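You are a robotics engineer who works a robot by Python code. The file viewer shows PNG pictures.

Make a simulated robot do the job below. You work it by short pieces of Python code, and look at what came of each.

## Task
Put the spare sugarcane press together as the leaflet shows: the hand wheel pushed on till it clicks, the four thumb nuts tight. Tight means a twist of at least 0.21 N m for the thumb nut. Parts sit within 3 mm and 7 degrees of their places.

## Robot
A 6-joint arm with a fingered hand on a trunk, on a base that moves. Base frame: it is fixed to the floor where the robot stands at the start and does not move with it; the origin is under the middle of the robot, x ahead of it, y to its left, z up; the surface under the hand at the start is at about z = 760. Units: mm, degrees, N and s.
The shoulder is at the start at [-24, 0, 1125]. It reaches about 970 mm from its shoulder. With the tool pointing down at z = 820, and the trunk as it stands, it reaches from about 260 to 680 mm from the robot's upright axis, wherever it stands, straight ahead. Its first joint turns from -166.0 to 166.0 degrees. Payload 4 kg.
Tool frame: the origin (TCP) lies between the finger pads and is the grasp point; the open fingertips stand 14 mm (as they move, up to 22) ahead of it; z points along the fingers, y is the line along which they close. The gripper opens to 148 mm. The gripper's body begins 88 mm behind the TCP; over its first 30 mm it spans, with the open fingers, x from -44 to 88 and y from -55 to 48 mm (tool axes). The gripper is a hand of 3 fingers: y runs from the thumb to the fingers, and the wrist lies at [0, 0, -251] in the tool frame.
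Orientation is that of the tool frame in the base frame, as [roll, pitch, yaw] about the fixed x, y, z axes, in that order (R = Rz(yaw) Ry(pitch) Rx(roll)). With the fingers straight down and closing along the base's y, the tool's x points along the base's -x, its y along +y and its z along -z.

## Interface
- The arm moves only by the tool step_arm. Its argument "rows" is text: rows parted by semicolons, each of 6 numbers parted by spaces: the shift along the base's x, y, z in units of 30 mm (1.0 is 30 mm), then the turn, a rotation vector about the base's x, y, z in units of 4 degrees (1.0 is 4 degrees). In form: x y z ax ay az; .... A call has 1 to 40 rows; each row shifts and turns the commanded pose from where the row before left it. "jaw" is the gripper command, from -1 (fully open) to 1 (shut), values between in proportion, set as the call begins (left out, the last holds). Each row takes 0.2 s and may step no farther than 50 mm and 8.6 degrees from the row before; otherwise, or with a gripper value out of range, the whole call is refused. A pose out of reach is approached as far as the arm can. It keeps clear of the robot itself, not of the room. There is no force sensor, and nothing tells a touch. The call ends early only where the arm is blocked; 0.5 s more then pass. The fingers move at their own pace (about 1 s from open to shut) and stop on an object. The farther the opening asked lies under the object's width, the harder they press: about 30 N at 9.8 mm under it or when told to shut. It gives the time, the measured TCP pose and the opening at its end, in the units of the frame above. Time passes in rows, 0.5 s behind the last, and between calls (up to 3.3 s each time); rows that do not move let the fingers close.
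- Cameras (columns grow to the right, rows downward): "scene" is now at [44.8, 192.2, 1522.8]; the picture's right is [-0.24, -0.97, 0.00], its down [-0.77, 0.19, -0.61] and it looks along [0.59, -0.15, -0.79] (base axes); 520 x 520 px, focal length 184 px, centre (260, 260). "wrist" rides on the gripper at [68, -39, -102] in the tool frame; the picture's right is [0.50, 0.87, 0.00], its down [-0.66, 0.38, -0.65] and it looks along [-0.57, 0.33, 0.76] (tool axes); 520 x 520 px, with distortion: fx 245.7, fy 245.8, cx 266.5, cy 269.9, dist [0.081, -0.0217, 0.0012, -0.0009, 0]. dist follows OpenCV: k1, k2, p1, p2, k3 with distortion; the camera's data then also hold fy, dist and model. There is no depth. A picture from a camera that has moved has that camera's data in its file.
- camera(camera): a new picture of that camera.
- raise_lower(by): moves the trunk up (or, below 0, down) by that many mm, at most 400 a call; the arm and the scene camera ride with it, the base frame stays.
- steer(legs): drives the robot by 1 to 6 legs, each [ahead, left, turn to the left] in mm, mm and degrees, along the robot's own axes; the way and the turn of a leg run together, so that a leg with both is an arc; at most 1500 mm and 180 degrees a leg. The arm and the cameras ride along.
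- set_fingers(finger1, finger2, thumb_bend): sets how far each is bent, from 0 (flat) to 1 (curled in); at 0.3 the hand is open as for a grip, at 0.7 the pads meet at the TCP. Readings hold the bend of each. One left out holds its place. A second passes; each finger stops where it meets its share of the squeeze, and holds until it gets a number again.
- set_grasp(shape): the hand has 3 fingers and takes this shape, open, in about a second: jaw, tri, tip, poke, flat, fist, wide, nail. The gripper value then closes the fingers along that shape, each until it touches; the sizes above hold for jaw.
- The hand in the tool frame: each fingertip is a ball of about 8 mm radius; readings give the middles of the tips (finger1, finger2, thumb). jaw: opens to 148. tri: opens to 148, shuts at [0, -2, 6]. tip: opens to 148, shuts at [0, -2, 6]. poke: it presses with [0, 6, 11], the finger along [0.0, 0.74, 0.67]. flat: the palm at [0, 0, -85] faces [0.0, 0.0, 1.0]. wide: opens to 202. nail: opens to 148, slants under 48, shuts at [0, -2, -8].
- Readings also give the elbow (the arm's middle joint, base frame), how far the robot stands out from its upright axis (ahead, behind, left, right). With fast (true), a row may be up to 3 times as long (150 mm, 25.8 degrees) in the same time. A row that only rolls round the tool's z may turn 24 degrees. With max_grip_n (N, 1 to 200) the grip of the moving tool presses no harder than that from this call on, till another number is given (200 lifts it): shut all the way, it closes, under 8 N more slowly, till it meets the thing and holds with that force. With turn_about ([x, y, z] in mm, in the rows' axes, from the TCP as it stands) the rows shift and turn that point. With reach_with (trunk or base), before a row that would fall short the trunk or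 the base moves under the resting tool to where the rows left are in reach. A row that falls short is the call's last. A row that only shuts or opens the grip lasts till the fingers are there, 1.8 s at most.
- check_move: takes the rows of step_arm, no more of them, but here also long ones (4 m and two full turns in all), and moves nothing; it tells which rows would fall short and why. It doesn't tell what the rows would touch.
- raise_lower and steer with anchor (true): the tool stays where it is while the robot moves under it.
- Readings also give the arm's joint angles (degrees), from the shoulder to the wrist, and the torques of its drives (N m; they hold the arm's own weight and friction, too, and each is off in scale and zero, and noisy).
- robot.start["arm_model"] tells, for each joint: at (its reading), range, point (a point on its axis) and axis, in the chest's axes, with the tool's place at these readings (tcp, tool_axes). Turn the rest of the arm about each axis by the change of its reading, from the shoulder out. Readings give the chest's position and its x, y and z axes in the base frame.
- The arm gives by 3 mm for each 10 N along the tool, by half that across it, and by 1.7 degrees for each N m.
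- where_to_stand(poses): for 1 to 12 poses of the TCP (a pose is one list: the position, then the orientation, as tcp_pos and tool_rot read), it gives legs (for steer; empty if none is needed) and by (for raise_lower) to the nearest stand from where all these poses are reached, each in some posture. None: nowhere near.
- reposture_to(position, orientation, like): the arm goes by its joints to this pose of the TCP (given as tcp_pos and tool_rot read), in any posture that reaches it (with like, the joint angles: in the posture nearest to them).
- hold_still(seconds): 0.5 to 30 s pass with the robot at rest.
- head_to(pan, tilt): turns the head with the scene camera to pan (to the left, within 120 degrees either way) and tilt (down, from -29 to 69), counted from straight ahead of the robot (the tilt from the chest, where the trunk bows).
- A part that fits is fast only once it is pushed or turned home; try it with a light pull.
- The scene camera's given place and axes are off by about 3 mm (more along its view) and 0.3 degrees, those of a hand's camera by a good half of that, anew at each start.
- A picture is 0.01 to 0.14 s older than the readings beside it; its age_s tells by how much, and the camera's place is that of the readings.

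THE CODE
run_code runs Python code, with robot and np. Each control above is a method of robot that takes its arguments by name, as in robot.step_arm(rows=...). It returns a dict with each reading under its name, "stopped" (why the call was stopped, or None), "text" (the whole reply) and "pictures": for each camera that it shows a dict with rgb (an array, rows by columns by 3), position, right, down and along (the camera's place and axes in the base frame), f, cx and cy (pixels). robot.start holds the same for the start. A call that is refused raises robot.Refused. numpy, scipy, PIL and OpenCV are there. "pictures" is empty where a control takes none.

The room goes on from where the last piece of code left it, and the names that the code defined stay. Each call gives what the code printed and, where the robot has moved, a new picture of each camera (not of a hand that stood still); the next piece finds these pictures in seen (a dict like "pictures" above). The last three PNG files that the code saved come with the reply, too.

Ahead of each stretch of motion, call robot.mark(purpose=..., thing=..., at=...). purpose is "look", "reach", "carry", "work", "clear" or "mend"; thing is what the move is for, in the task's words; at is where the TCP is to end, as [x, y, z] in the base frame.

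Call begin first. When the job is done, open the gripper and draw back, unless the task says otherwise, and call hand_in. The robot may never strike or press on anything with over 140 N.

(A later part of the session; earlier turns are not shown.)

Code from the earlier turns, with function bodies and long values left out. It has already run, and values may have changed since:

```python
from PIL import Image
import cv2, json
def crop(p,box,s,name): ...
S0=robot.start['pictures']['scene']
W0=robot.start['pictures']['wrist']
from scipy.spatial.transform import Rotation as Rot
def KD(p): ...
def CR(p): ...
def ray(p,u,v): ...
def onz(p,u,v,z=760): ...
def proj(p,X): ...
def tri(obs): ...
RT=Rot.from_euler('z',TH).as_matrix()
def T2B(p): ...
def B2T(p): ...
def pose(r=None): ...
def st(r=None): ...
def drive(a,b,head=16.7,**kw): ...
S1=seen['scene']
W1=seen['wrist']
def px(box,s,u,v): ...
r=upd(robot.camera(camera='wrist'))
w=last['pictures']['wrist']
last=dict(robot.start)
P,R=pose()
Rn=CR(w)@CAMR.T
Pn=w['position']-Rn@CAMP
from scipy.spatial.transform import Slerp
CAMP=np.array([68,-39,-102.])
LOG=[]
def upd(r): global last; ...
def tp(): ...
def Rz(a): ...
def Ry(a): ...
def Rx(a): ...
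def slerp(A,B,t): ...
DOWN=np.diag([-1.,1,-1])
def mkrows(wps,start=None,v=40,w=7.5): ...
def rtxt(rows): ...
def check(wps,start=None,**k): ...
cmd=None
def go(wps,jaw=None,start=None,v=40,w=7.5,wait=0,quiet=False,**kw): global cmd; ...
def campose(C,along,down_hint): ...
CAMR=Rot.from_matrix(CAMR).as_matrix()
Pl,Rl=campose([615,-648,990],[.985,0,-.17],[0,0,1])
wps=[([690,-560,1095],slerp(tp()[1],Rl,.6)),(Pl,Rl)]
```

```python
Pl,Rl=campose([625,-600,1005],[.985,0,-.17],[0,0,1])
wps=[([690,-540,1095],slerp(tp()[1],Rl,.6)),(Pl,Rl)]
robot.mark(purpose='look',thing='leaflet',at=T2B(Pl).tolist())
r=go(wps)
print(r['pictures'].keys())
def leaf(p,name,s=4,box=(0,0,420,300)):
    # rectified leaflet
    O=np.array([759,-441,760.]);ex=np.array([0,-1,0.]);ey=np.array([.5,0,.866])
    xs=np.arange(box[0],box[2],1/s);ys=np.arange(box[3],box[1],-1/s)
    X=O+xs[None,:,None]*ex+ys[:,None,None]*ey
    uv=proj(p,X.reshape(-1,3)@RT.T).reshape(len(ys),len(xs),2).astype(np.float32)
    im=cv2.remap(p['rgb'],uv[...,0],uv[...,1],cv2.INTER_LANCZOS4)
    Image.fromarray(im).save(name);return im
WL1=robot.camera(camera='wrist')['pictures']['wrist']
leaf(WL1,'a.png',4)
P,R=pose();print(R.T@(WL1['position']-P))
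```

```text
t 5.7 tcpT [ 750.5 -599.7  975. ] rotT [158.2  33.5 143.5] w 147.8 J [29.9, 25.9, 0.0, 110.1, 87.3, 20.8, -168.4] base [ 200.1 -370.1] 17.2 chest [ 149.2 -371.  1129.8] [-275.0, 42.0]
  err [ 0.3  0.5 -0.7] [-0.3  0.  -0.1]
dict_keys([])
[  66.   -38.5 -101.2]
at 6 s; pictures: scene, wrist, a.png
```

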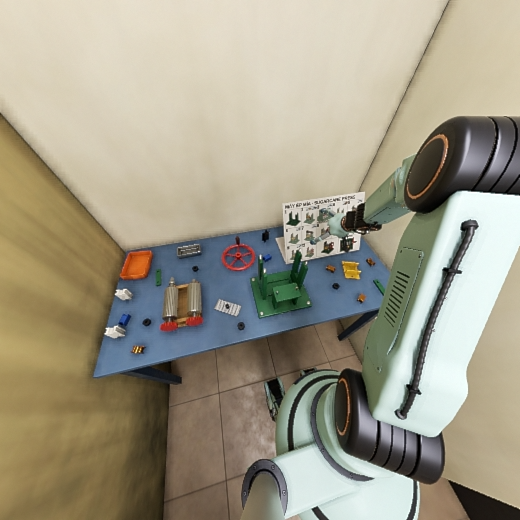

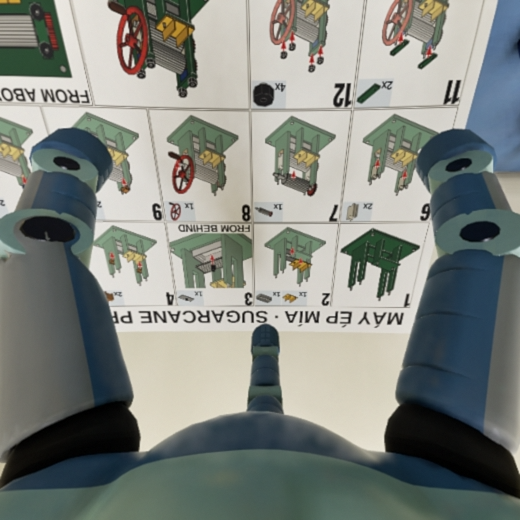

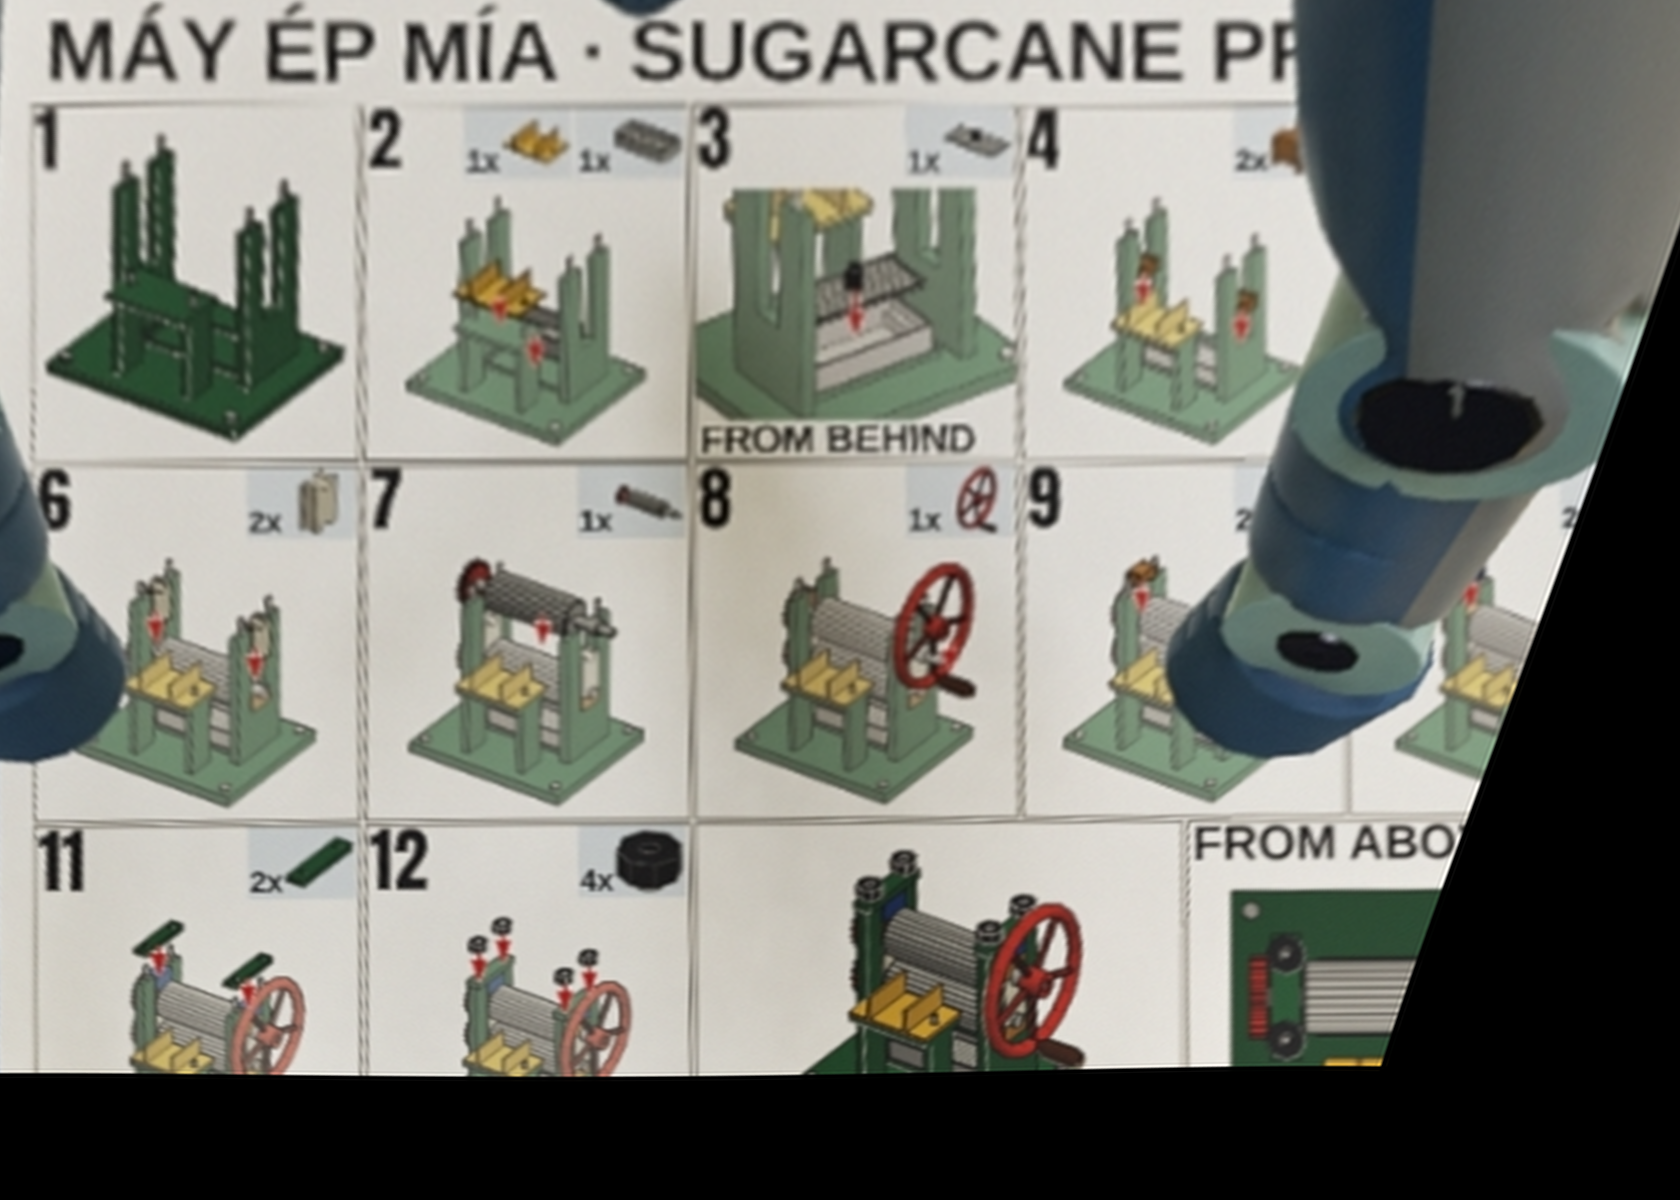

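```python
from scipy.optimize import least_squares
AM=robot.start['arm_model']
q0=np.array(AM['at']);IDX=[0,1,3,4,5,6]
LIM=np.array(AM['range'])
def chest(r=None):
    r=r or last
    return B2T(r['chest position']),RT.T@np.array(r['chest axes']).T
def fk(q,ch=None,full=False):
    cp,cR=ch or chest()
    R=np.eye(3);t=np.zeros(3);pts=[]
    for i in range(7):
        pts.append(cp+cR@(R@np.array(AM['point'][i])+t))
        if i==2: continue
        a=np.array(AM['axis'][i]);a=a/np.linalg.norm(a);p=np.array(AM['point'][i])
        Ri=Rot.from_rotvec(a*np.radians(q[i]-q0[i])).as_matrix()
        t=t+R@(p-Ri@p);R=R@Ri
    P=cp+cR@(R@np.array(AM['tcp'])+t);Rt=cR@R@np.array(AM['tool_axes']).T
    return (P,Rt,pts) if full else (P,Rt)
def ik(P,R,q=None,ch=None):
    q=np.array(last['joint angles'] if q is None else q,float)
    def f(x):
        qq=q.copy();qq[IDX]=x;p,r=fk(qq,ch)
        return np.r_[p-P,Rot.from_matrix(r@R.T).as_rotvec()*300]
    s=least_squares(f,q[IDX]);q[IDX]=s.x
    return q,np.linalg.norm(s.fun)
def sim(wps,start=None,q=None,ch=None,show=True):
    P,R=start or tp();q=np.array(last['joint angles'] if q is None else q,float)
    for wp in wps:
        P2=np.array(wp[0],float);R2=R if wp[1] is None else wp[1]
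        n=int(max(2,np.linalg.norm(P2-P)/50,np.degrees(Rot.from_matrix(R2@R.T).magnitude())/10))
        bad=''
        for t in np.linspace(0,1,n+1)[1:]:
            q,e=ik(P+(P2-P)*t,slerp(R,R2,t),q,ch)
            if e>1: bad=' UNREACH %.0f'%e
            if np.any(q[IDX]<LIM[IDX,0]) or np.any(q[IDX]>LIM[IDX,1]): bad+=' LIM'
        if show: print(P2,q[IDX],bad[:30])
        P,R=P2,R2
    return q
print(fk(last['joint angles'])[0],tp()[0])
for C,al in [([680,-740,1000],[.97,-.15,-.17]),([690,-720,1010],[.93,-.3,-.17]),([690,-720,1010],[.97,-.3,-.05])]:
    Pl,Rl=campose(C,al,[0,0,1]);sim([(Pl,Rl)])
    for t in last['fingertips']:
        X=Pl+Rl@t;print('   tip',X,((X-[759,0,760])@[-.866,0,.5]))
```

```text
[ 752.1 -600.6  975.6] [ 750.5 -599.7  975. ]
[ 803.7 -759.3  970.6] [  38.9   41.2   81.8   58.    26.1 -135.9] 
   tip [ 786.6 -685.3  940.1] 66.10176632273286
   tip [ 870.4 -769.4 1017.8] 32.47779058425441
   tip [ 765.2 -825.5  939.9] 84.59162754943281
[ 809.1 -758.6  980.6] [  36.3   39.3   83.2   49.6   19.3 -119.2] 
   tip [ 803.9 -682.8  950. ] 56.11362172082741
   tip [ 873.3 -779.1 1027.7] 34.82527650102524
   tip [ 760.5 -817.9  949.8] 93.55272288662557
[ 812.1 -758.   996.1] [  37.    37.4   88.3   81.2   17.  -151.1] 
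   tip [ 809.8 -683.4  962.4] 57.20397284629004
   tip [ 870.6 -775.8 1051.2] 48.97434614720841
   tip [ 768.1 -819.   962.2] 93.21736080262272
at 6 s; pictures: none, as the robot has not moved
```

```python
Pl,Rl=campose([668,-745,990],[.97,-.15,-.2],[0,0,1]);sim([(Pl,Rl)])
robot.mark(purpose='look',thing='leaflet',at=T2B(Pl).tolist())
r=go([(Pl,Rl)])
def cam(n='wrist'): return robot.camera(camera=n)['pictures'][n]
WL2=cam()
leaf(WL2,'a.png',6,(160,20,420,290))
P,R=pose();print(R.T@(WL2['position']-P))
```

```text
[ 790.8 -764.2  957. ] [  39.7   41.8   82.6   56.9   26.3 -135.9] 
t 7.3 tcpT [ 790.8 -763.2  958.4] rotT [159.1  31.7 135.3] w 147.8 J [39.8, 41.9, 0.0, 82.0, 55.8, 26.9, -134.8] base [ 200. -370.] 17.2 chest [ 149.  -370.5 1129.8] [-275.0, 42.0]
  err [-0.   1.   1.4] [0.2 0.2 0. ]
[  68.6  -39.4 -102.9]
at 7 s; pictures: scene, wrist, a.png
```

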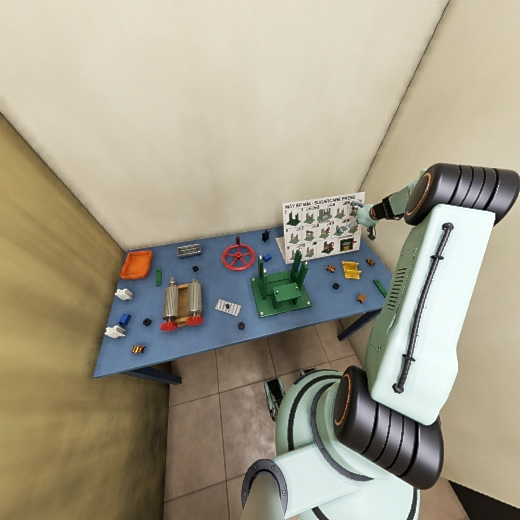

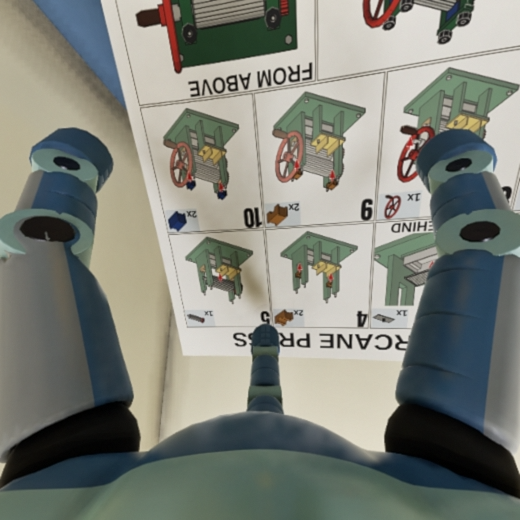

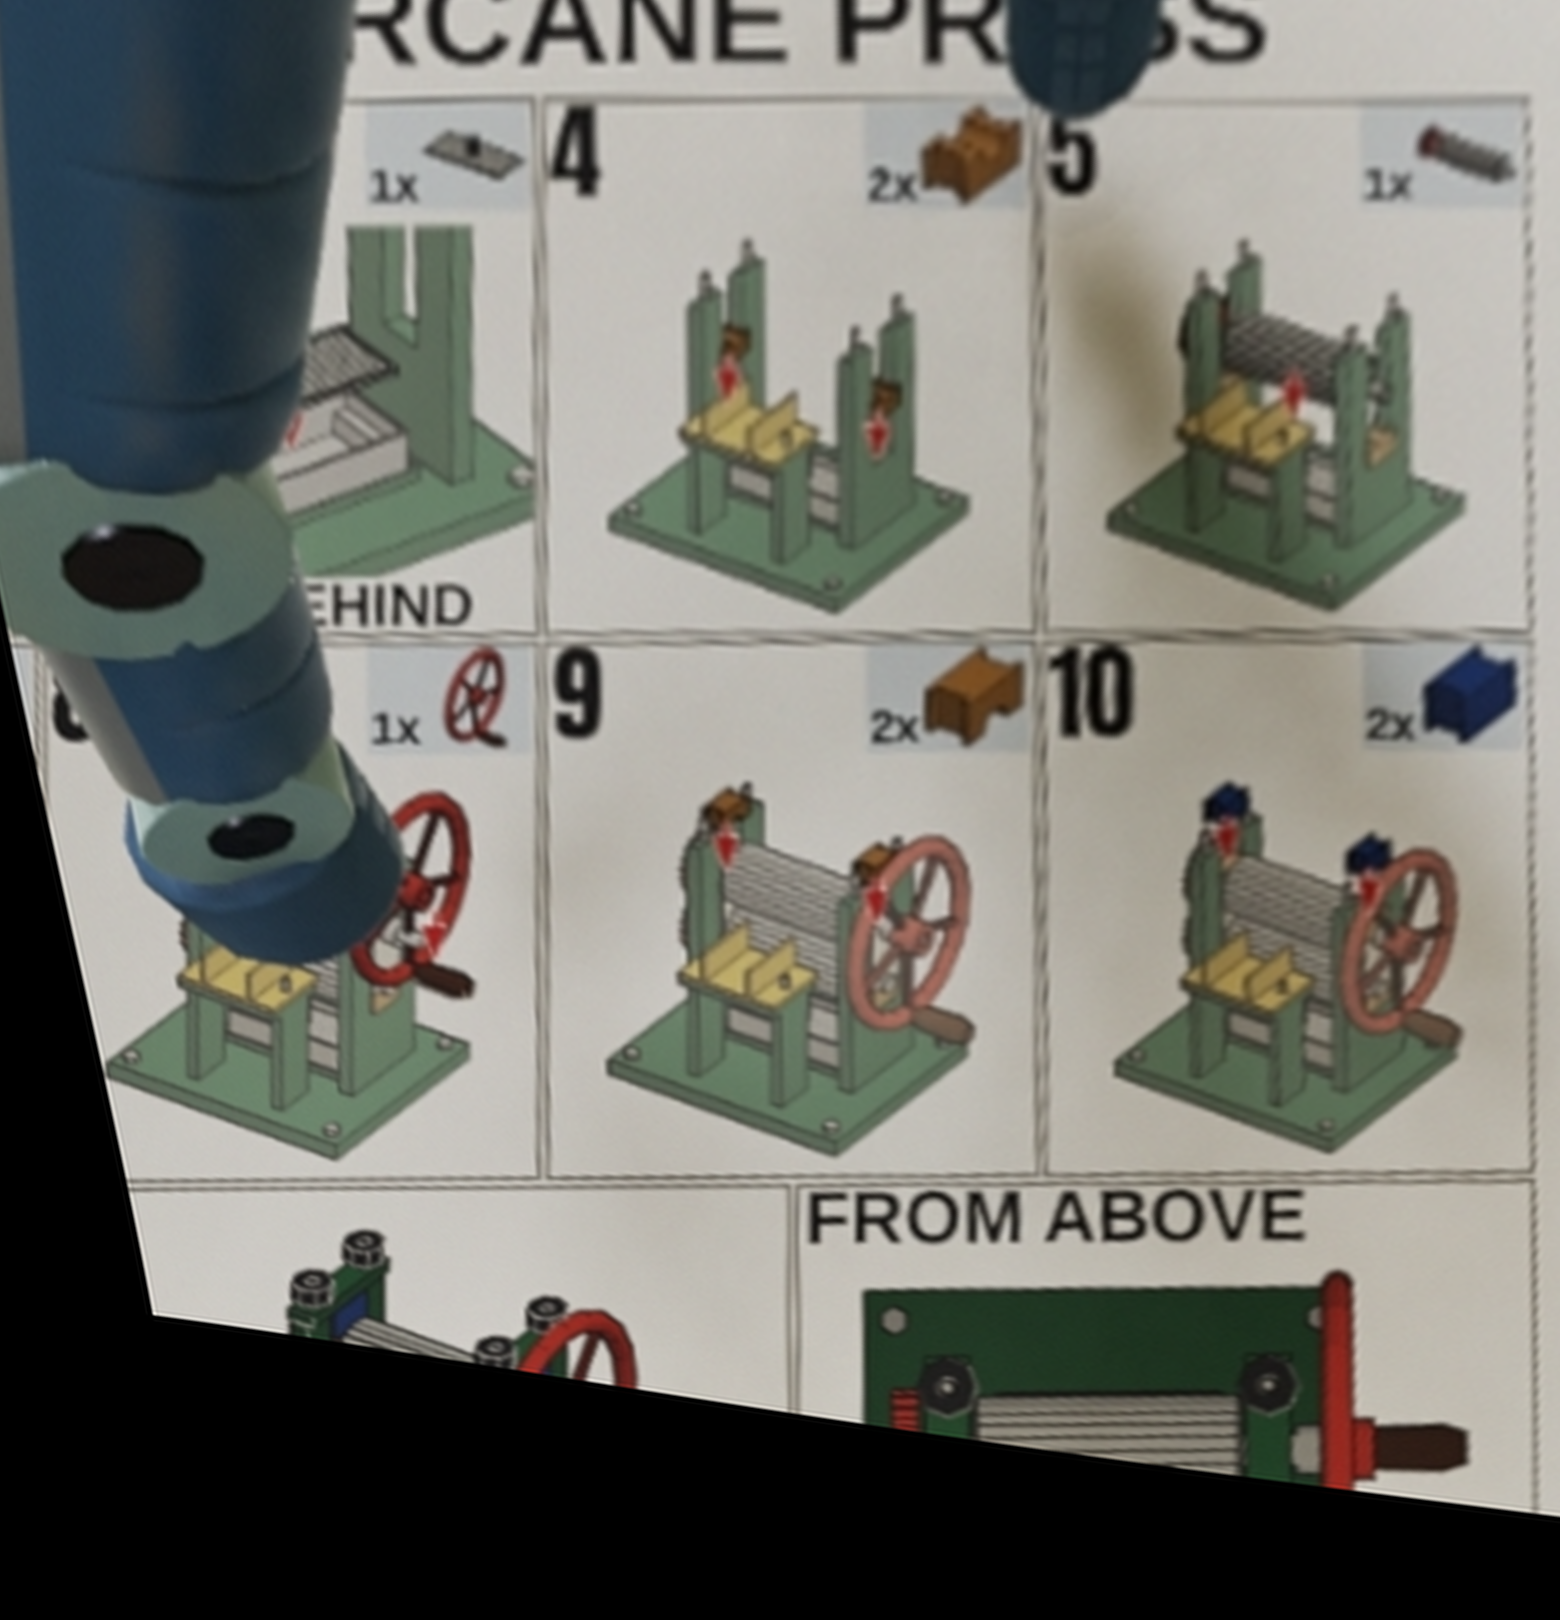

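```python
import time
def D(psi): return Rz(psi)@DOWN
PICS={'W0':W0,'W1':W1,'WL1':WL1,'WL2':WL2,'S0':S0,'S1':S1}
wps=[([570,-735,930],D(-30))]
sim(wps)
robot.mark(purpose='reach',thing='yellow feed guide',at=T2B(wps[-1][0]).tolist())
r=go(wps,start=cmd)
def snap(n):
    p=cam();PICS[n]=p;p['rd']=last;p['cmd']=cmd
    Rn=CR(p)@CAMR.T;Pn=p['position']-Rn@CAMP
    print(n,'camTCP-cmd',B2T(Pn)-cmd[0],Rot.from_matrix(RT.T@Rn@cmd[1].T).as_rotvec(degrees=True).round(2),'fk-cmd',fk(last['joint angles'])[0]-cmd[0])
    return p
def ortho(p,box,z,s,name=None,grid=20):
    # top view: a up, b to the left ; box=(a0,a1,b0,b1)
    aa=np.arange(box[1],box[0],-1/s);bb=np.arange(box[3],box[2],-1/s)
    X=np.stack(np.broadcast_arrays(aa[:,None],bb[None,:],np.array(float(z))),-1)
    Xb=X.reshape(-1,3)@RT.T
    uv=proj(p,Xb).reshape(len(aa),len(bb),2).astype(np.float32)
    im=cv2.remap(p['rgb'],uv[...,0],uv[...,1],cv2.INTER_CUBIC).copy()
    if grid:
        ov=im.copy()
        for a in np.arange(np.ceil(box[0]/grid)*grid,box[1],grid):
            y=int(round((box[1]-a)*s));cv2.line(ov,(0,y),(im.shape[1],y),(255,255,255),1);cv2.putText(im,'%d'%a,(2,y-2),0,.45,(255,255,0),1);cv2.putText(ov,'%d'%a,(2,y-2),0,.45,(255,255,0),1)
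        for b in np.arange(np.ceil(box[2]/grid)*grid,box[3],grid):
            x=int(round((box[3]-b)*s));cv2.line(ov,(x,0),(x,im.shape[0]),(255,255,255),1);cv2.putText(im,'%d'%b,(x+2,12),0,.45,(255,255,0),1);cv2.putText(ov,'%d'%b,(x+2,12),0,.45,(255,255,0),1)
        im=cv2.addWeighted(im,.7,ov,.3,0)
    if name: Image.fromarray(im).save(name)
    return im
p=snap('R1')
ortho(p,(450,780,-920,-560),760,4,'a.png')
leaf(p,'b.png',6,(160,0,420,120));
```

```text
[ 570. -735.  930.] [  44.2   32.8   96.3    7.4   45.7 -108.7] 
t 9.0 tcpT [ 569.7 -734.9  930.2] rotT [179.5   0.1 149.7] w 147.8 J [44.5, 33.0, 0.0, 96.0, 8.2, 45.9, -109.1] base [ 200.1 -370. ] 17.2 chest [ 149.1 -370.9 1129.8] [-275.0, 42.0]
  err [-0.3  0.1  0.2] [ 0.4 -0.3 -0.3]
R1 camTCP-cmd [ 1.  -0.8  1.3] [ 0.2 -0.4 -0.2] fk-cmd [ 0.9 -1.  -0.2]
at 9 s; pictures: scene, wrist, a.png, b.png
```

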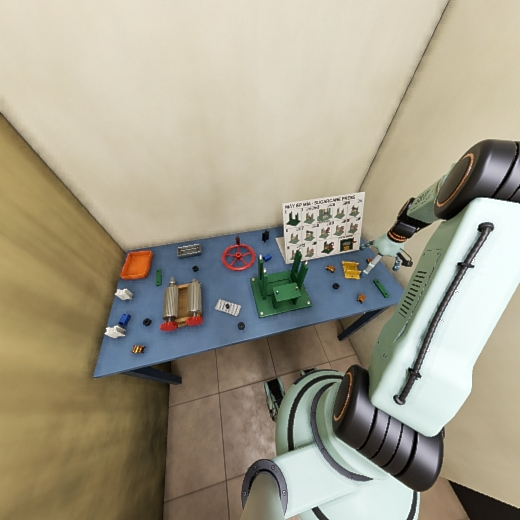

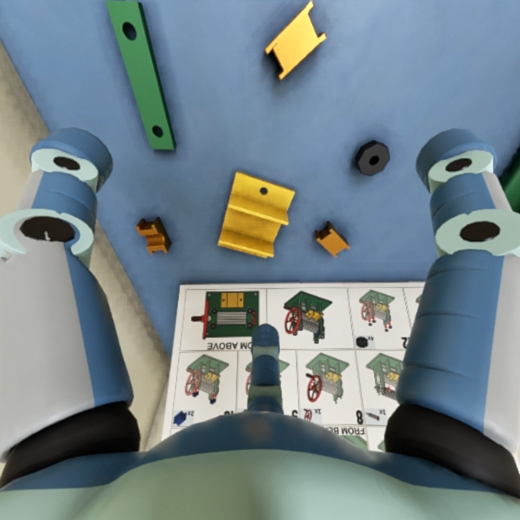

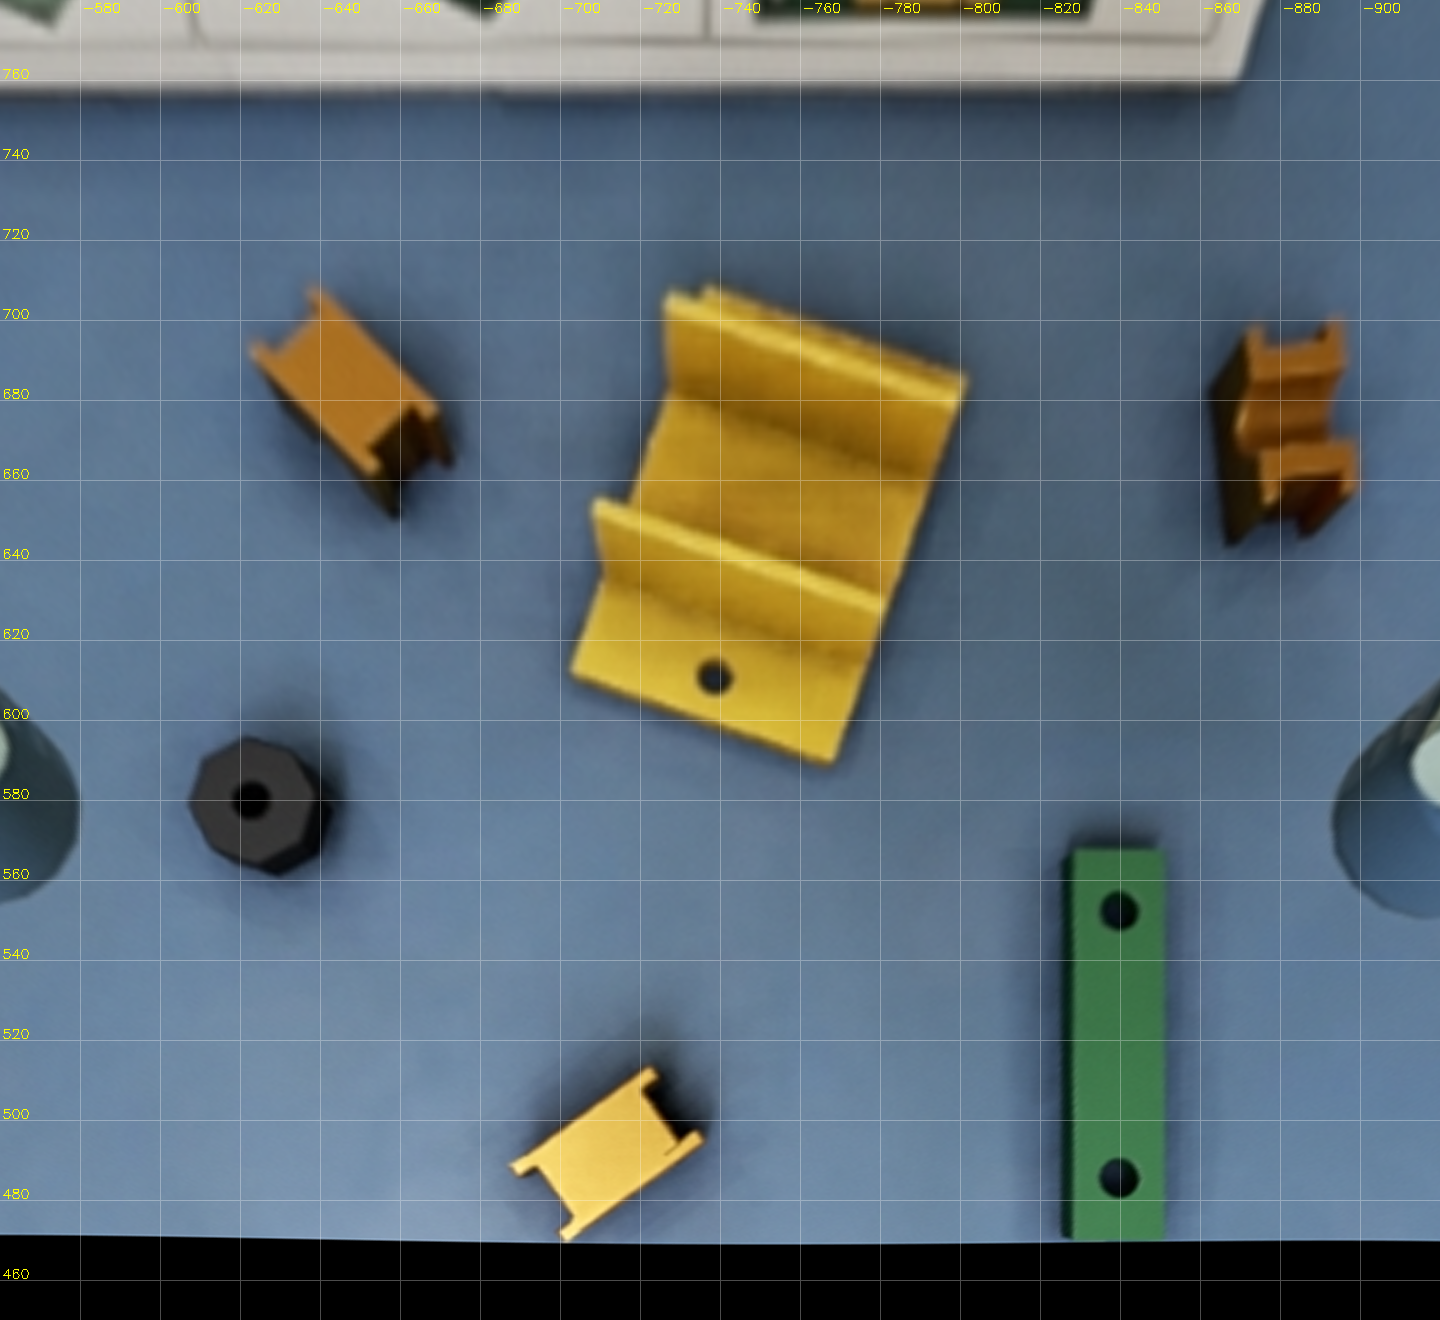

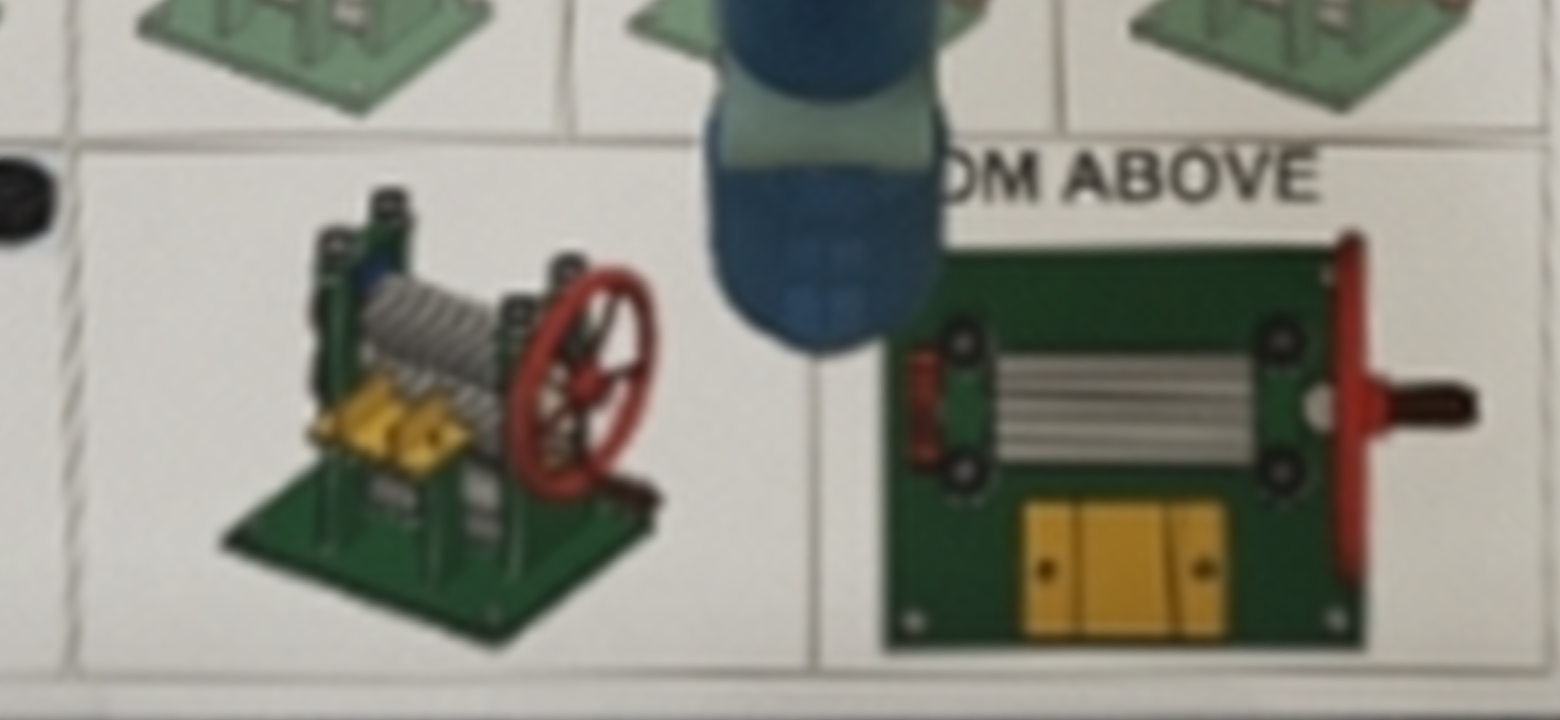

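```python
ortho(W1,(500,780,-500,-200),772,4,'a.png')
ortho(W1,(500,780,-500,-240),958,4,'b.png')
crop(W0,(0,80,200,330),6,'c.png')
print(B2T(W1['position']),B2T(W0['position']),B2T(PICS['R1']['position']))
```

```text
[ 594.8 -394.2 1219.1] [ 367.3 -135.9 1219.2] [ 491.8 -735.7 1032.7]
at 9 s; pictures: a.png, b.png, c.png
```

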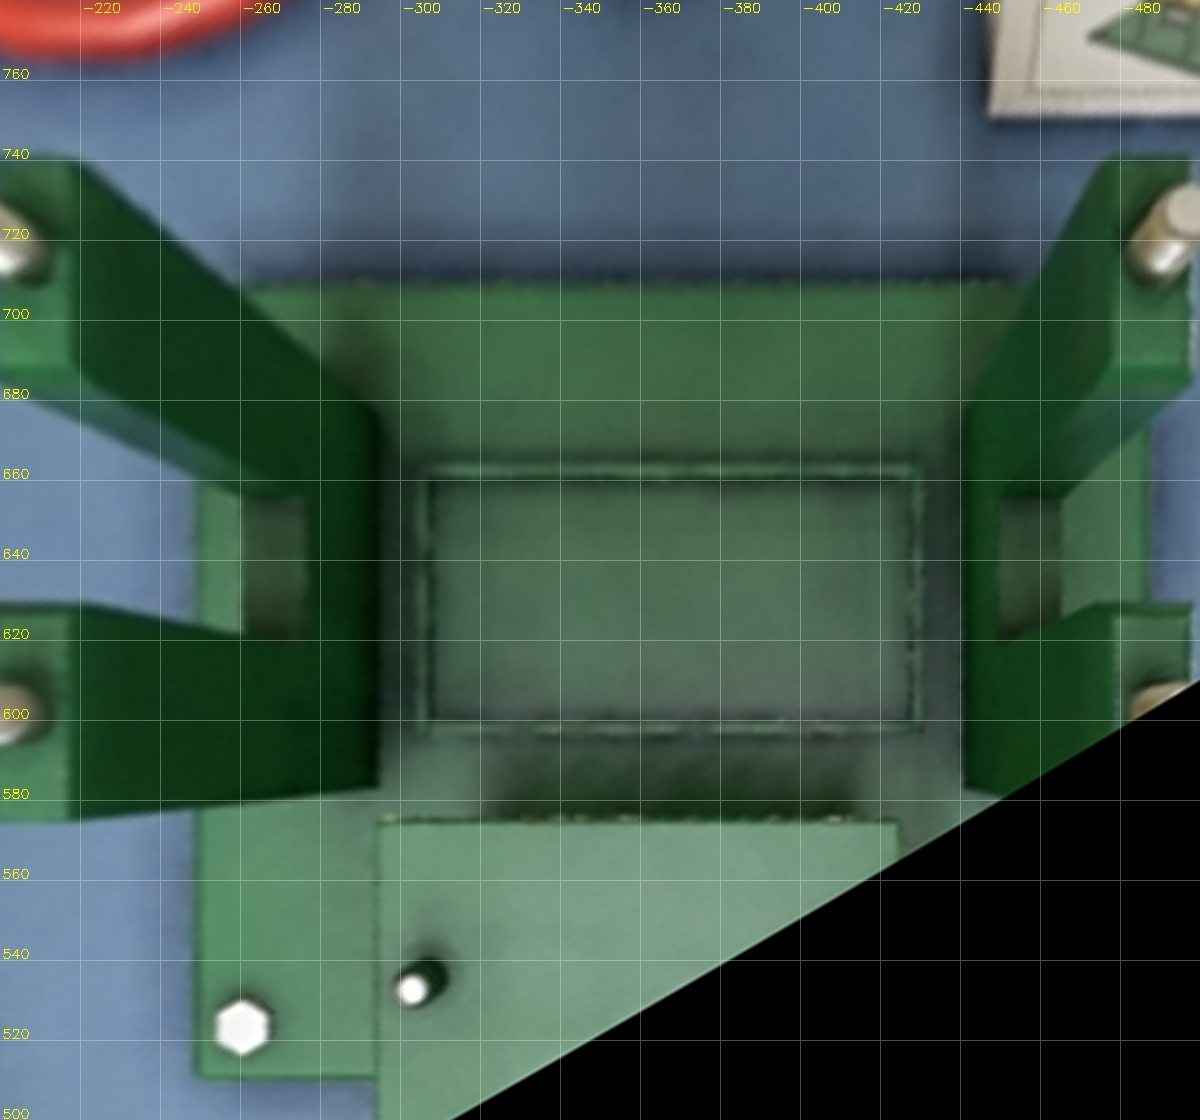

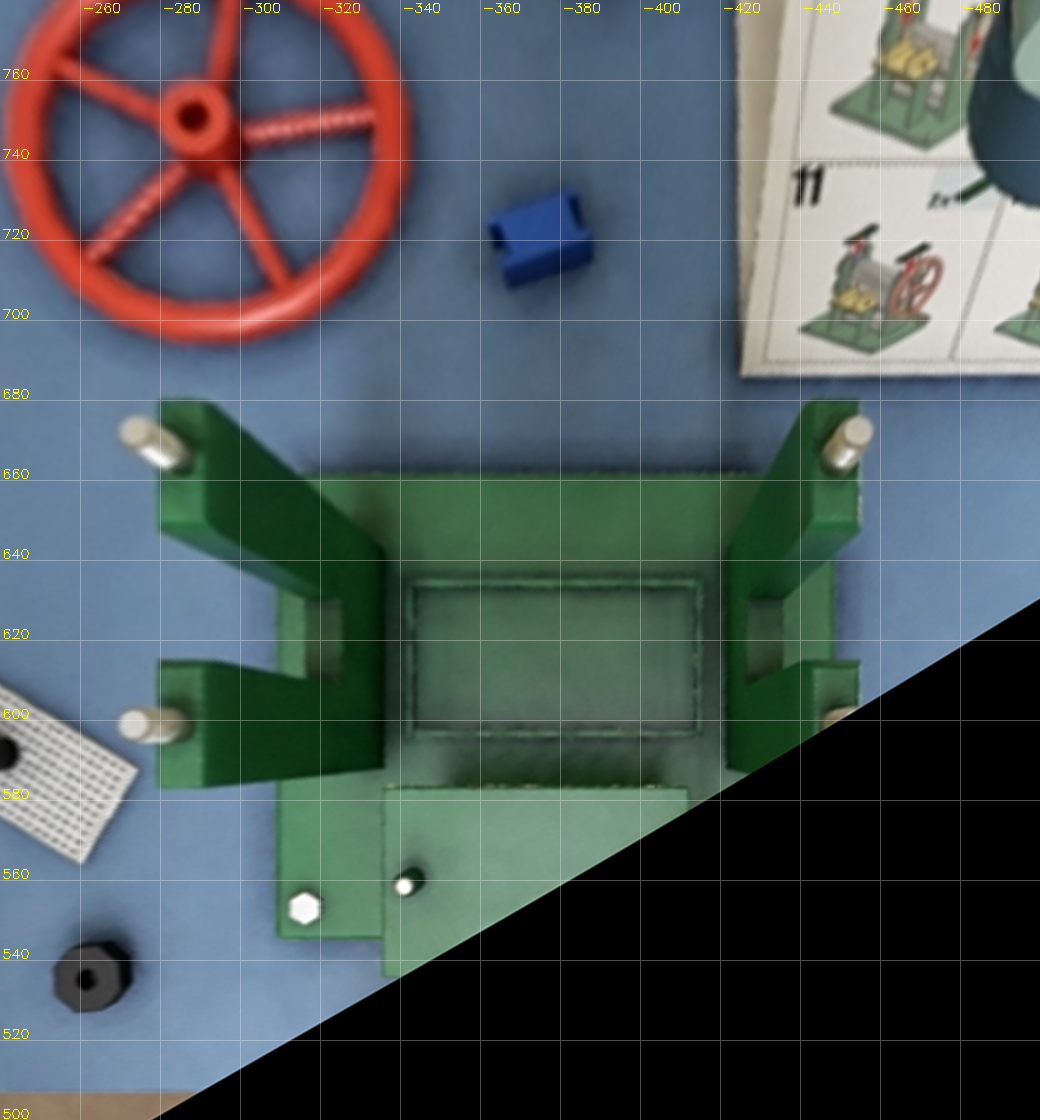

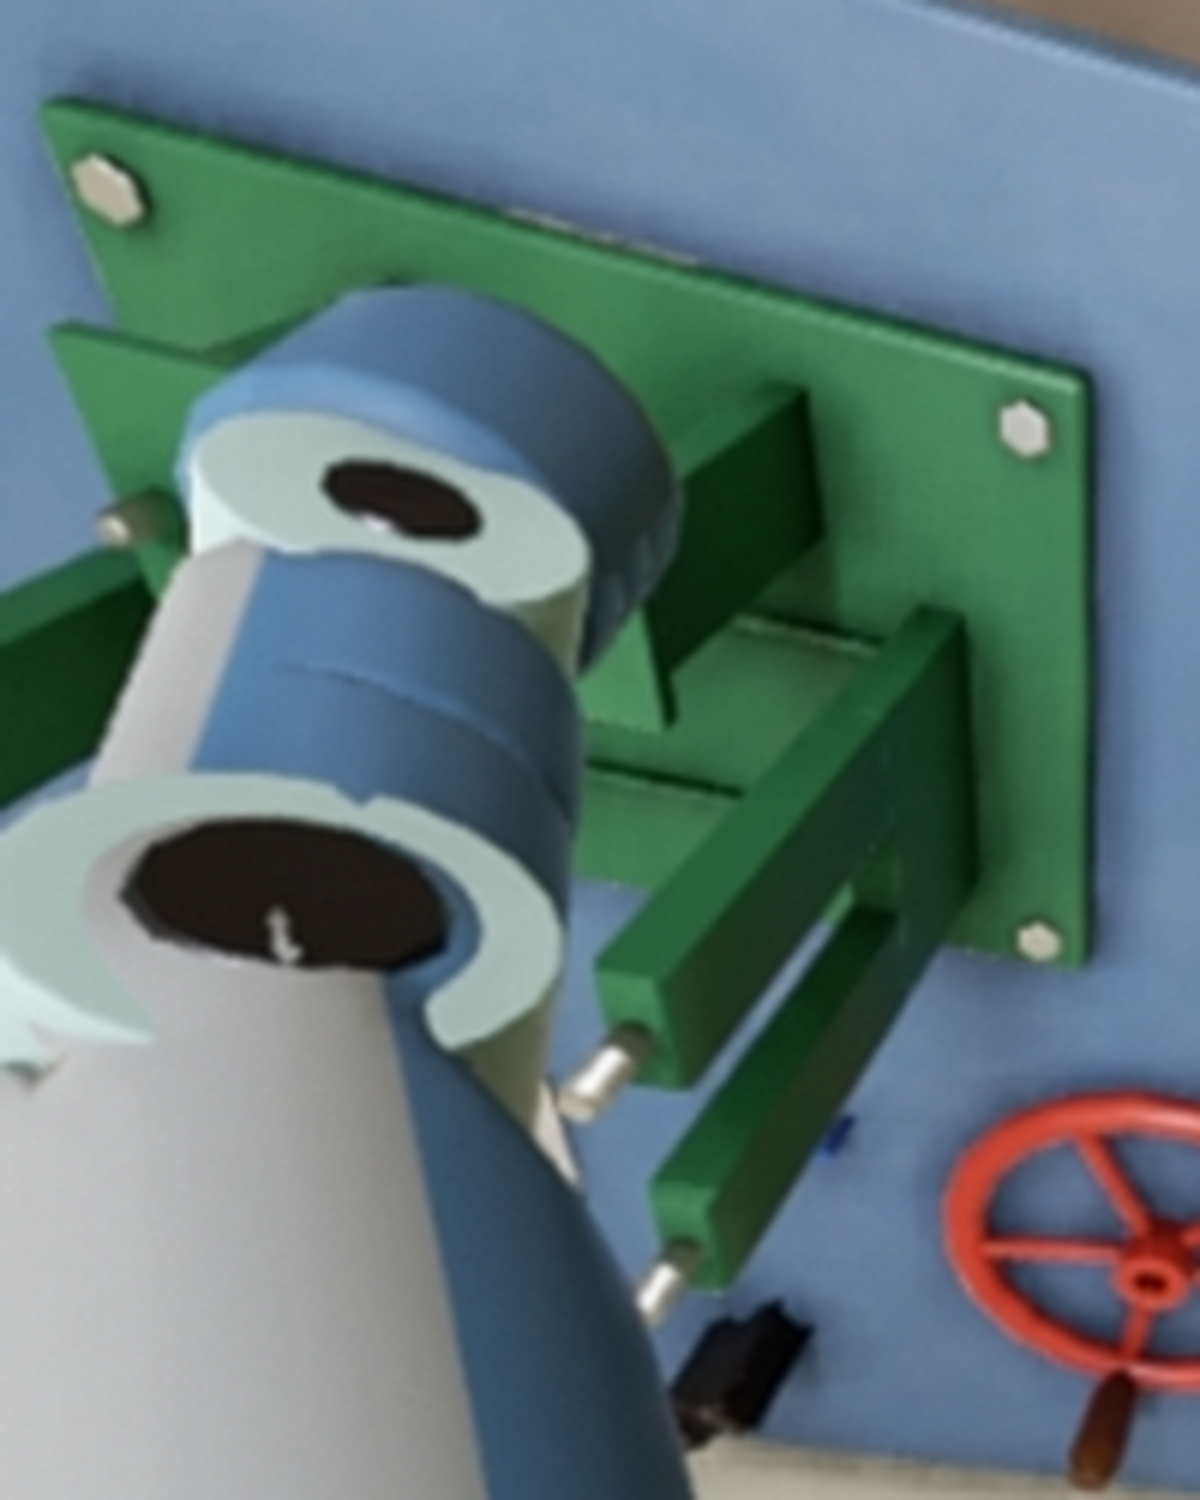

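```python
lib=r'''
from scipy.ndimage import map_coordinates, gaussian_filter
def camT(p):
    U,_,Vt=np.linalg.svd(CR(p))
    return B2T(p['position']),RT.T@(U@Vt)
def projc(p,X,c=None):
    C,Rc=c if c is not None else camT(p)
    K,Dd=KD(p);x=(np.atleast_2d(X)-C)@Rc
    z=np.maximum(x[:,2],1e-3);u=x[:,0]/z;v=x[:,1]/z;r2=np.minimum(u*u+v*v,3.0)
    k=1+Dd[0]*r2+Dd[1]*r2*r2
    ud=u*k+2*Dd[2]*u*v+Dd[3]*(r2+2*u*u);vd=v*k+Dd[2]*(r2+2*v*v)+2*Dd[3]*u*v
    return np.c_[K[0,0]*ud+K[0,2],K[1,1]*vd+K[1,2]]
def rayT(p,u,v,c=None):
    C,Rc=c if c is not None else camT(p)
    K,Dd=KD(p)
    n=cv2.undistortPointsIter(np.array([[[u,v]]],float),K,Dd,None,None,(3,50,1e-9))[0,0]
    d=Rc@np.r_[n,1];return C,d/np.linalg.norm(d)
def onzT(p,u,v,z,c=None):
    C,d=rayT(p,u,v,c);return C+d*(z-C[2])/d[2]
class M:
    """edges (segments) and occluding boxes in a local frame"""
    def __init__(s): s.seg=[];s.box=[];s.cyl=[]
    def poly(s,pts,closed=True):
        pts=[np.array(q,float) for q in pts]
        for i in range(len(pts)-(0 if closed else 1)): s.seg.append((pts[i],pts[(i+1)%len(pts)]))
    def prism(s,xy,z0,z1,bottom=True,vert=True):
        s.poly([(x,y,z1) for x,y in xy])
        if bottom: s.poly([(x,y,z0) for x,y in xy])
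        if vert:
            for x,y in xy: s.seg.append((np.array([x,y,z0],float),np.array([x,y,z1],float)))
    def occ(s,x0,x1,y0,y1,z0,z1): s.box.append((np.array([min(x0,x1),min(y0,y1),min(z0,z1)],float),np.array([max(x0,x1),max(y0,y1),max(z0,z1)],float)))
    def cube(s,x0,x1,y0,y1,z0,z1,**k):
        s.prism([(x0,y0),(x1,y0),(x1,y1),(x0,y1)],z0,z1,**k);s.occ(x0,x1,y0,y1,z0,z1)
    def circ(s,c,r,ax=2,n=12):
        t=np.arange(n)*2*np.pi/n;q=np.zeros((n,3));i,j=[(1,2),(2,0),(0,1)][ax]
        r=r/np.cos(np.pi/n);q[:,i]=r*np.cos(t);q[:,j]=r*np.sin(t);s.poly(q+np.array(c,float))
    def arr(s): return np.array(s.seg)
def hidden(Xl,Cl,boxes,eps=0.25):
    h=np.zeros(len(Xl),bool);d=Cl-Xl;d=np.where(abs(d)<1e-9,1e-9,d)
    for lo,hi in boxes:
        t0=(lo+eps-Xl)/d;t1=(hi-eps-Xl)/d
        tn=np.minimum(t0,t1).max(1);tf=np.maximum(t0,t1).min(1)
        h|=(tf>np.maximum(tn,0))&(tn<1)
    return h
def fingermask(p):
    m=np.zeros((520,520),np.uint8)
    if 'dist' not in p: return m
    if 'mask' in p: return p['mask']
    rd=p.get('rd',robot.start)
    c=(CAMP,CAMR)
    for t in rd['fingertips']:
        t=np.array(t,float);u=t[:2]/np.linalg.norm(t[:2]);b=np.r_[u*40,-90]
        for s_ in np.linspace(0,1,25):
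            X=t+(b-t)*s_+np.r_[u,0]*4*np.sin(np.pi*s_);rad=11+3*s_
            d=X-CAMP;L=np.linalg.norm(d);d/=L;e1=np.cross(d,[0.3,0.5,1]);e1/=np.linalg.norm(e1);e2=np.cross(d,e1)
            a=np.linspace(0,2*np.pi,16)[:,None]
            cv2.fillConvexPoly(m,projc(p,X+rad*(np.cos(a)*e1+np.sin(a)*e2),c).astype(np.int32),1)
    m[405:]=1
    return m
def samples(p,m,pose_,c=None,step=3,extra=None,mask=None):
    t,R=pose_;S=m.arr();c=c if c is not None else camT(p)
    a=projc(p,S[:,0]@R.T+t,c);b=projc(p,S[:,1]@R.T+t,c);L=np.minimum(np.linalg.norm(a-b,axis=1),900)
    I=[];F=[]
    for i,l in enumerate(L):
        n=max(1,int(l/step));I+=[i]*n;F+=list((np.arange(n)+.5)/n)
    I=np.array(I);F=np.array(F);X=S[I,0]+(S[I,1]-S[I,0])*F[:,None]
    Xw=X@R.T+t;uv=projc(p,Xw,c)
    xc=(Xw-c[0])@c[1]
    ok=~hidden(X,R.T@(c[0]-t),m.box)&(uv>4).all(1)&(uv<515).all(1)&(xc[:,2]>10)&(np.linalg.norm(xc[:,:2],axis=1)<1.6*xc[:,2])
    for m2,(t2,R2) in (extra or []): ok&=~hidden((Xw-t2)@R2,R2.T@(c[0]-t2),m2.box,-1)
    fm=fingermask(p) if mask is None else mask
    ui=np.clip(uv.round().astype(int),0,519);ok&=fm[ui[:,1],ui[:,0]]==0
    return I[ok],F[ok]
def pts_of(m,pose_,I,F,dF=0):
    S=m.arr();return (S[I,0]+(S[I,1]-S[I,0])*(F+dF)[:,None])@pose_[1].T+pose_[0]
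def edges(p,m,pose_,I,F,c=None,rng=3,thr=4):
    uv=projc(p,pts_of(m,pose_,I,F),c);tg=projc(p,pts_of(m,pose_,I,F,.01),c)-uv
    tg/=np.linalg.norm(tg,axis=1)[:,None]+1e-12;n=np.c_[-tg[:,1],tg[:,0]]
    if 'g' not in p: p['g']=[gaussian_filter(p['rgb'][...,k].astype(float),.5) for k in range(3)]
    s=np.arange(-rng-.5,rng+.51,.25)
    prof=0
    for o in (-1,0,1):
        Q=uv[:,None]+n[:,None]*s[None,:,None]+o*tg[:,None]
        prof=prof+np.stack([map_coordinates(g,[Q[...,1],Q[...,0]],order=1,mode='nearest') for g in p['g']],-1)/3
    G=np.linalg.norm(prof[:,4:]-prof[:,:-4],axis=2);ss=s[2:-2]
    Gw=G*np.exp(-.5*(ss/(rng*.9))**2);k=Gw.argmax(1);r_=np.arange(len(k))
    ok=(k>0)&(k<len(ss)-1)&(G[r_,k]>thr)
    W=np.clip(G-.6*G[r_,k][:,None],0,None)*(abs(ss[None]-ss[k][:,None])<=1.5)
    off=(W*ss).sum(1)/(W.sum(1)+1e-9)
    return uv+n*off[:,None],n,ok,np.minimum(1,G[r_,k]/20)
def fit(par,free,views,prior=None,rngs=(4,3,2,1.5),step=3,verbose=True,thr=4):
    """views: list of (pic, fn(par)->(model,pose,cam or None), opts)"""
    par=dict(par);prior=prior or {};p0=dict(par)
    for rng in rngs:
        obs=[]
        for v in views:
            p,fn=v[:2];o=v[2] if len(v)>2 else {}
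            m,ps,c=fn(par);I,F=samples(p,m,ps,c,step,**o)
            if len(I)==0: continue
            q,n,ok,w=edges(p,m,ps,I,F,c,rng,thr);obs.append((p,fn,I[ok],F[ok],q[ok],n[ok],w[ok]))
        def f(x):
            pp=dict(par);pp.update(zip(free,x));out=[]
            for p,fn,I,F,q,n,w in obs:
                m,ps,c=fn(pp);e=((projc(p,pts_of(m,ps,I,F),c)-q)*n).sum(1)
                sc=.25*rng
                out.append(np.sign(e)*sc*np.sqrt(np.log1p((e/sc)**2))*np.sqrt(w))
            out.append([(pp[k]-(prior[k][0] if isinstance(prior.get(k),tuple) else p0[k]))/(prior[k][1] if isinstance(prior.get(k),tuple) else prior.get(k,30))*.7 for k in free])
            return np.concatenate(out)
        s=least_squares(f,[par[k] for k in free],diff_step=None,x_scale=1.0,max_nfev=25)
        par.update(zip(free,s.x))
    sd=np.sqrt(np.diag(np.linalg.inv(s.jac.T@s.jac)))*.7
    if verbose: print(' '.join('%s=%.2f(%.2f)'%(k,par[k],e) for k,e in zip(free,sd)),'| n',[len(o[2]) for o in obs],'rms %.2f'%np.sqrt(np.mean(s.fun**2)))
    return par
def show(p,items,name,box=None,s=None,pad=20,c=None):
    Q=[]
    for it in items:
        m,ps=it[:2];cc=it[2] if len(it)>2 and it[2] is not None else c
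        I,F=samples(p,m,ps,cc,1.5,mask=np.zeros((520,520),np.uint8));Q.append(projc(p,pts_of(m,ps,I,F),cc))
    if box is None:
        A=np.concatenate(Q);box=np.clip(np.r_[A.min(0)-pad,A.max(0)+pad],0,520).astype(int)
    s=s or min(10,1200/max(box[2]-box[0],box[3]-box[1]))
    im=np.array(Image.fromarray(p['rgb']).crop(tuple(box)).resize((int((box[2]-box[0])*s),int((box[3]-box[1])*s)),Image.BICUBIC))
    for q,col in zip(Q,[(255,0,255),(0,255,255),(255,255,0),(255,0,0)]*5):
        for u,v in q: cv2.circle(im,(int(round((u-box[0]+.5)*s)),int(round((v-box[1]+.5)*s))),1,col,-1)
    Image.fromarray(im).save(name);print(name,'box',list(map(int,box)),'s',round(s,2))
def dcam(p,par,k,c=None):
    C,Rc=c if c is not None else camT(p)
    return C+[par[k+'x'],par[k+'y'],par[k+'z']],Rot.from_rotvec(np.radians([par[k+'u'],par[k+'v'],par[k+'w']])).as_matrix()@Rc
def six(k): return [k+x for x in 'xyzuvw']
def press(q):
    m=M();zb=q['zb'];gi=q['gi'];go_=gi+q['t'];sh=q['sh'];po=q['po'];zt=q['zt'];zs=q['zs']
    m.cube(q['a0'],q['a1'],-q['bh'],q['bh'],760,zb,bottom=False,vert=False)
    for s in (1,-1):
        pr=[(-po,zb),(-po,zt),(-sh,zt),(-sh,zs),(sh,zs),(sh,zt),(po,zt),(po,zb)]
        for y in (gi,go_): m.poly([(a,s*y,z) for a,z in pr])
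        for a,z in pr: m.seg.append((np.array([a,s*gi,z]),np.array([a,s*go_,z])))
        m.occ(-po,-sh,s*gi,s*go_,zb,zt);m.occ(sh,po,s*gi,s*go_,zb,zt);m.occ(-po,po,s*gi,s*go_,zb,zs)
        for e in (1,-1):
            m.circ((e*q['sa'],s*(gi+go_)/2,q['zu']),q['sr']);m.occ(e*q['sa']-4,e*q['sa']+4,s*(gi+go_)/2-4,s*(gi+go_)/2+4,zt,q['zu']-.5)
        m.circ((q['pa'],s*q['pb'],q['zp']),q['pr'])
    m.cube(q['f0'],q['f1'],-q['fh'],q['fh'],q['zf']-5,q['zf'],bottom=False,vert=False)
    return m
def ppose(q): return np.array([q['ca'],q['cb'],0.]),Rz(q['yaw'])
'''
open('lib.py','w').write(lib);exec(lib)
PQ=dict(ca=630,cb=-368,yaw=0,zb=772,gi=73,t=12,sh=16,po=47,zt=966.7,zs=842,a0=-120,a1=79,bh=119.5,sa=32,zu=988,sr=4,pa=-84,pb=39,zp=890,pr=3,f0=-118,f1=-50,fh=50,zf=876)
show(W1,[(press(PQ),ppose(PQ))],'a.png');show(W0,[(press(PQ),ppose(PQ))],'b.png',box=(0,80,200,330))
```

```text
a.png box [135, 0, 414, 227] s 4.3
b.png box [0, 80, 200, 330] s 4.8
at 9 s; pictures: a.png, b.png
```

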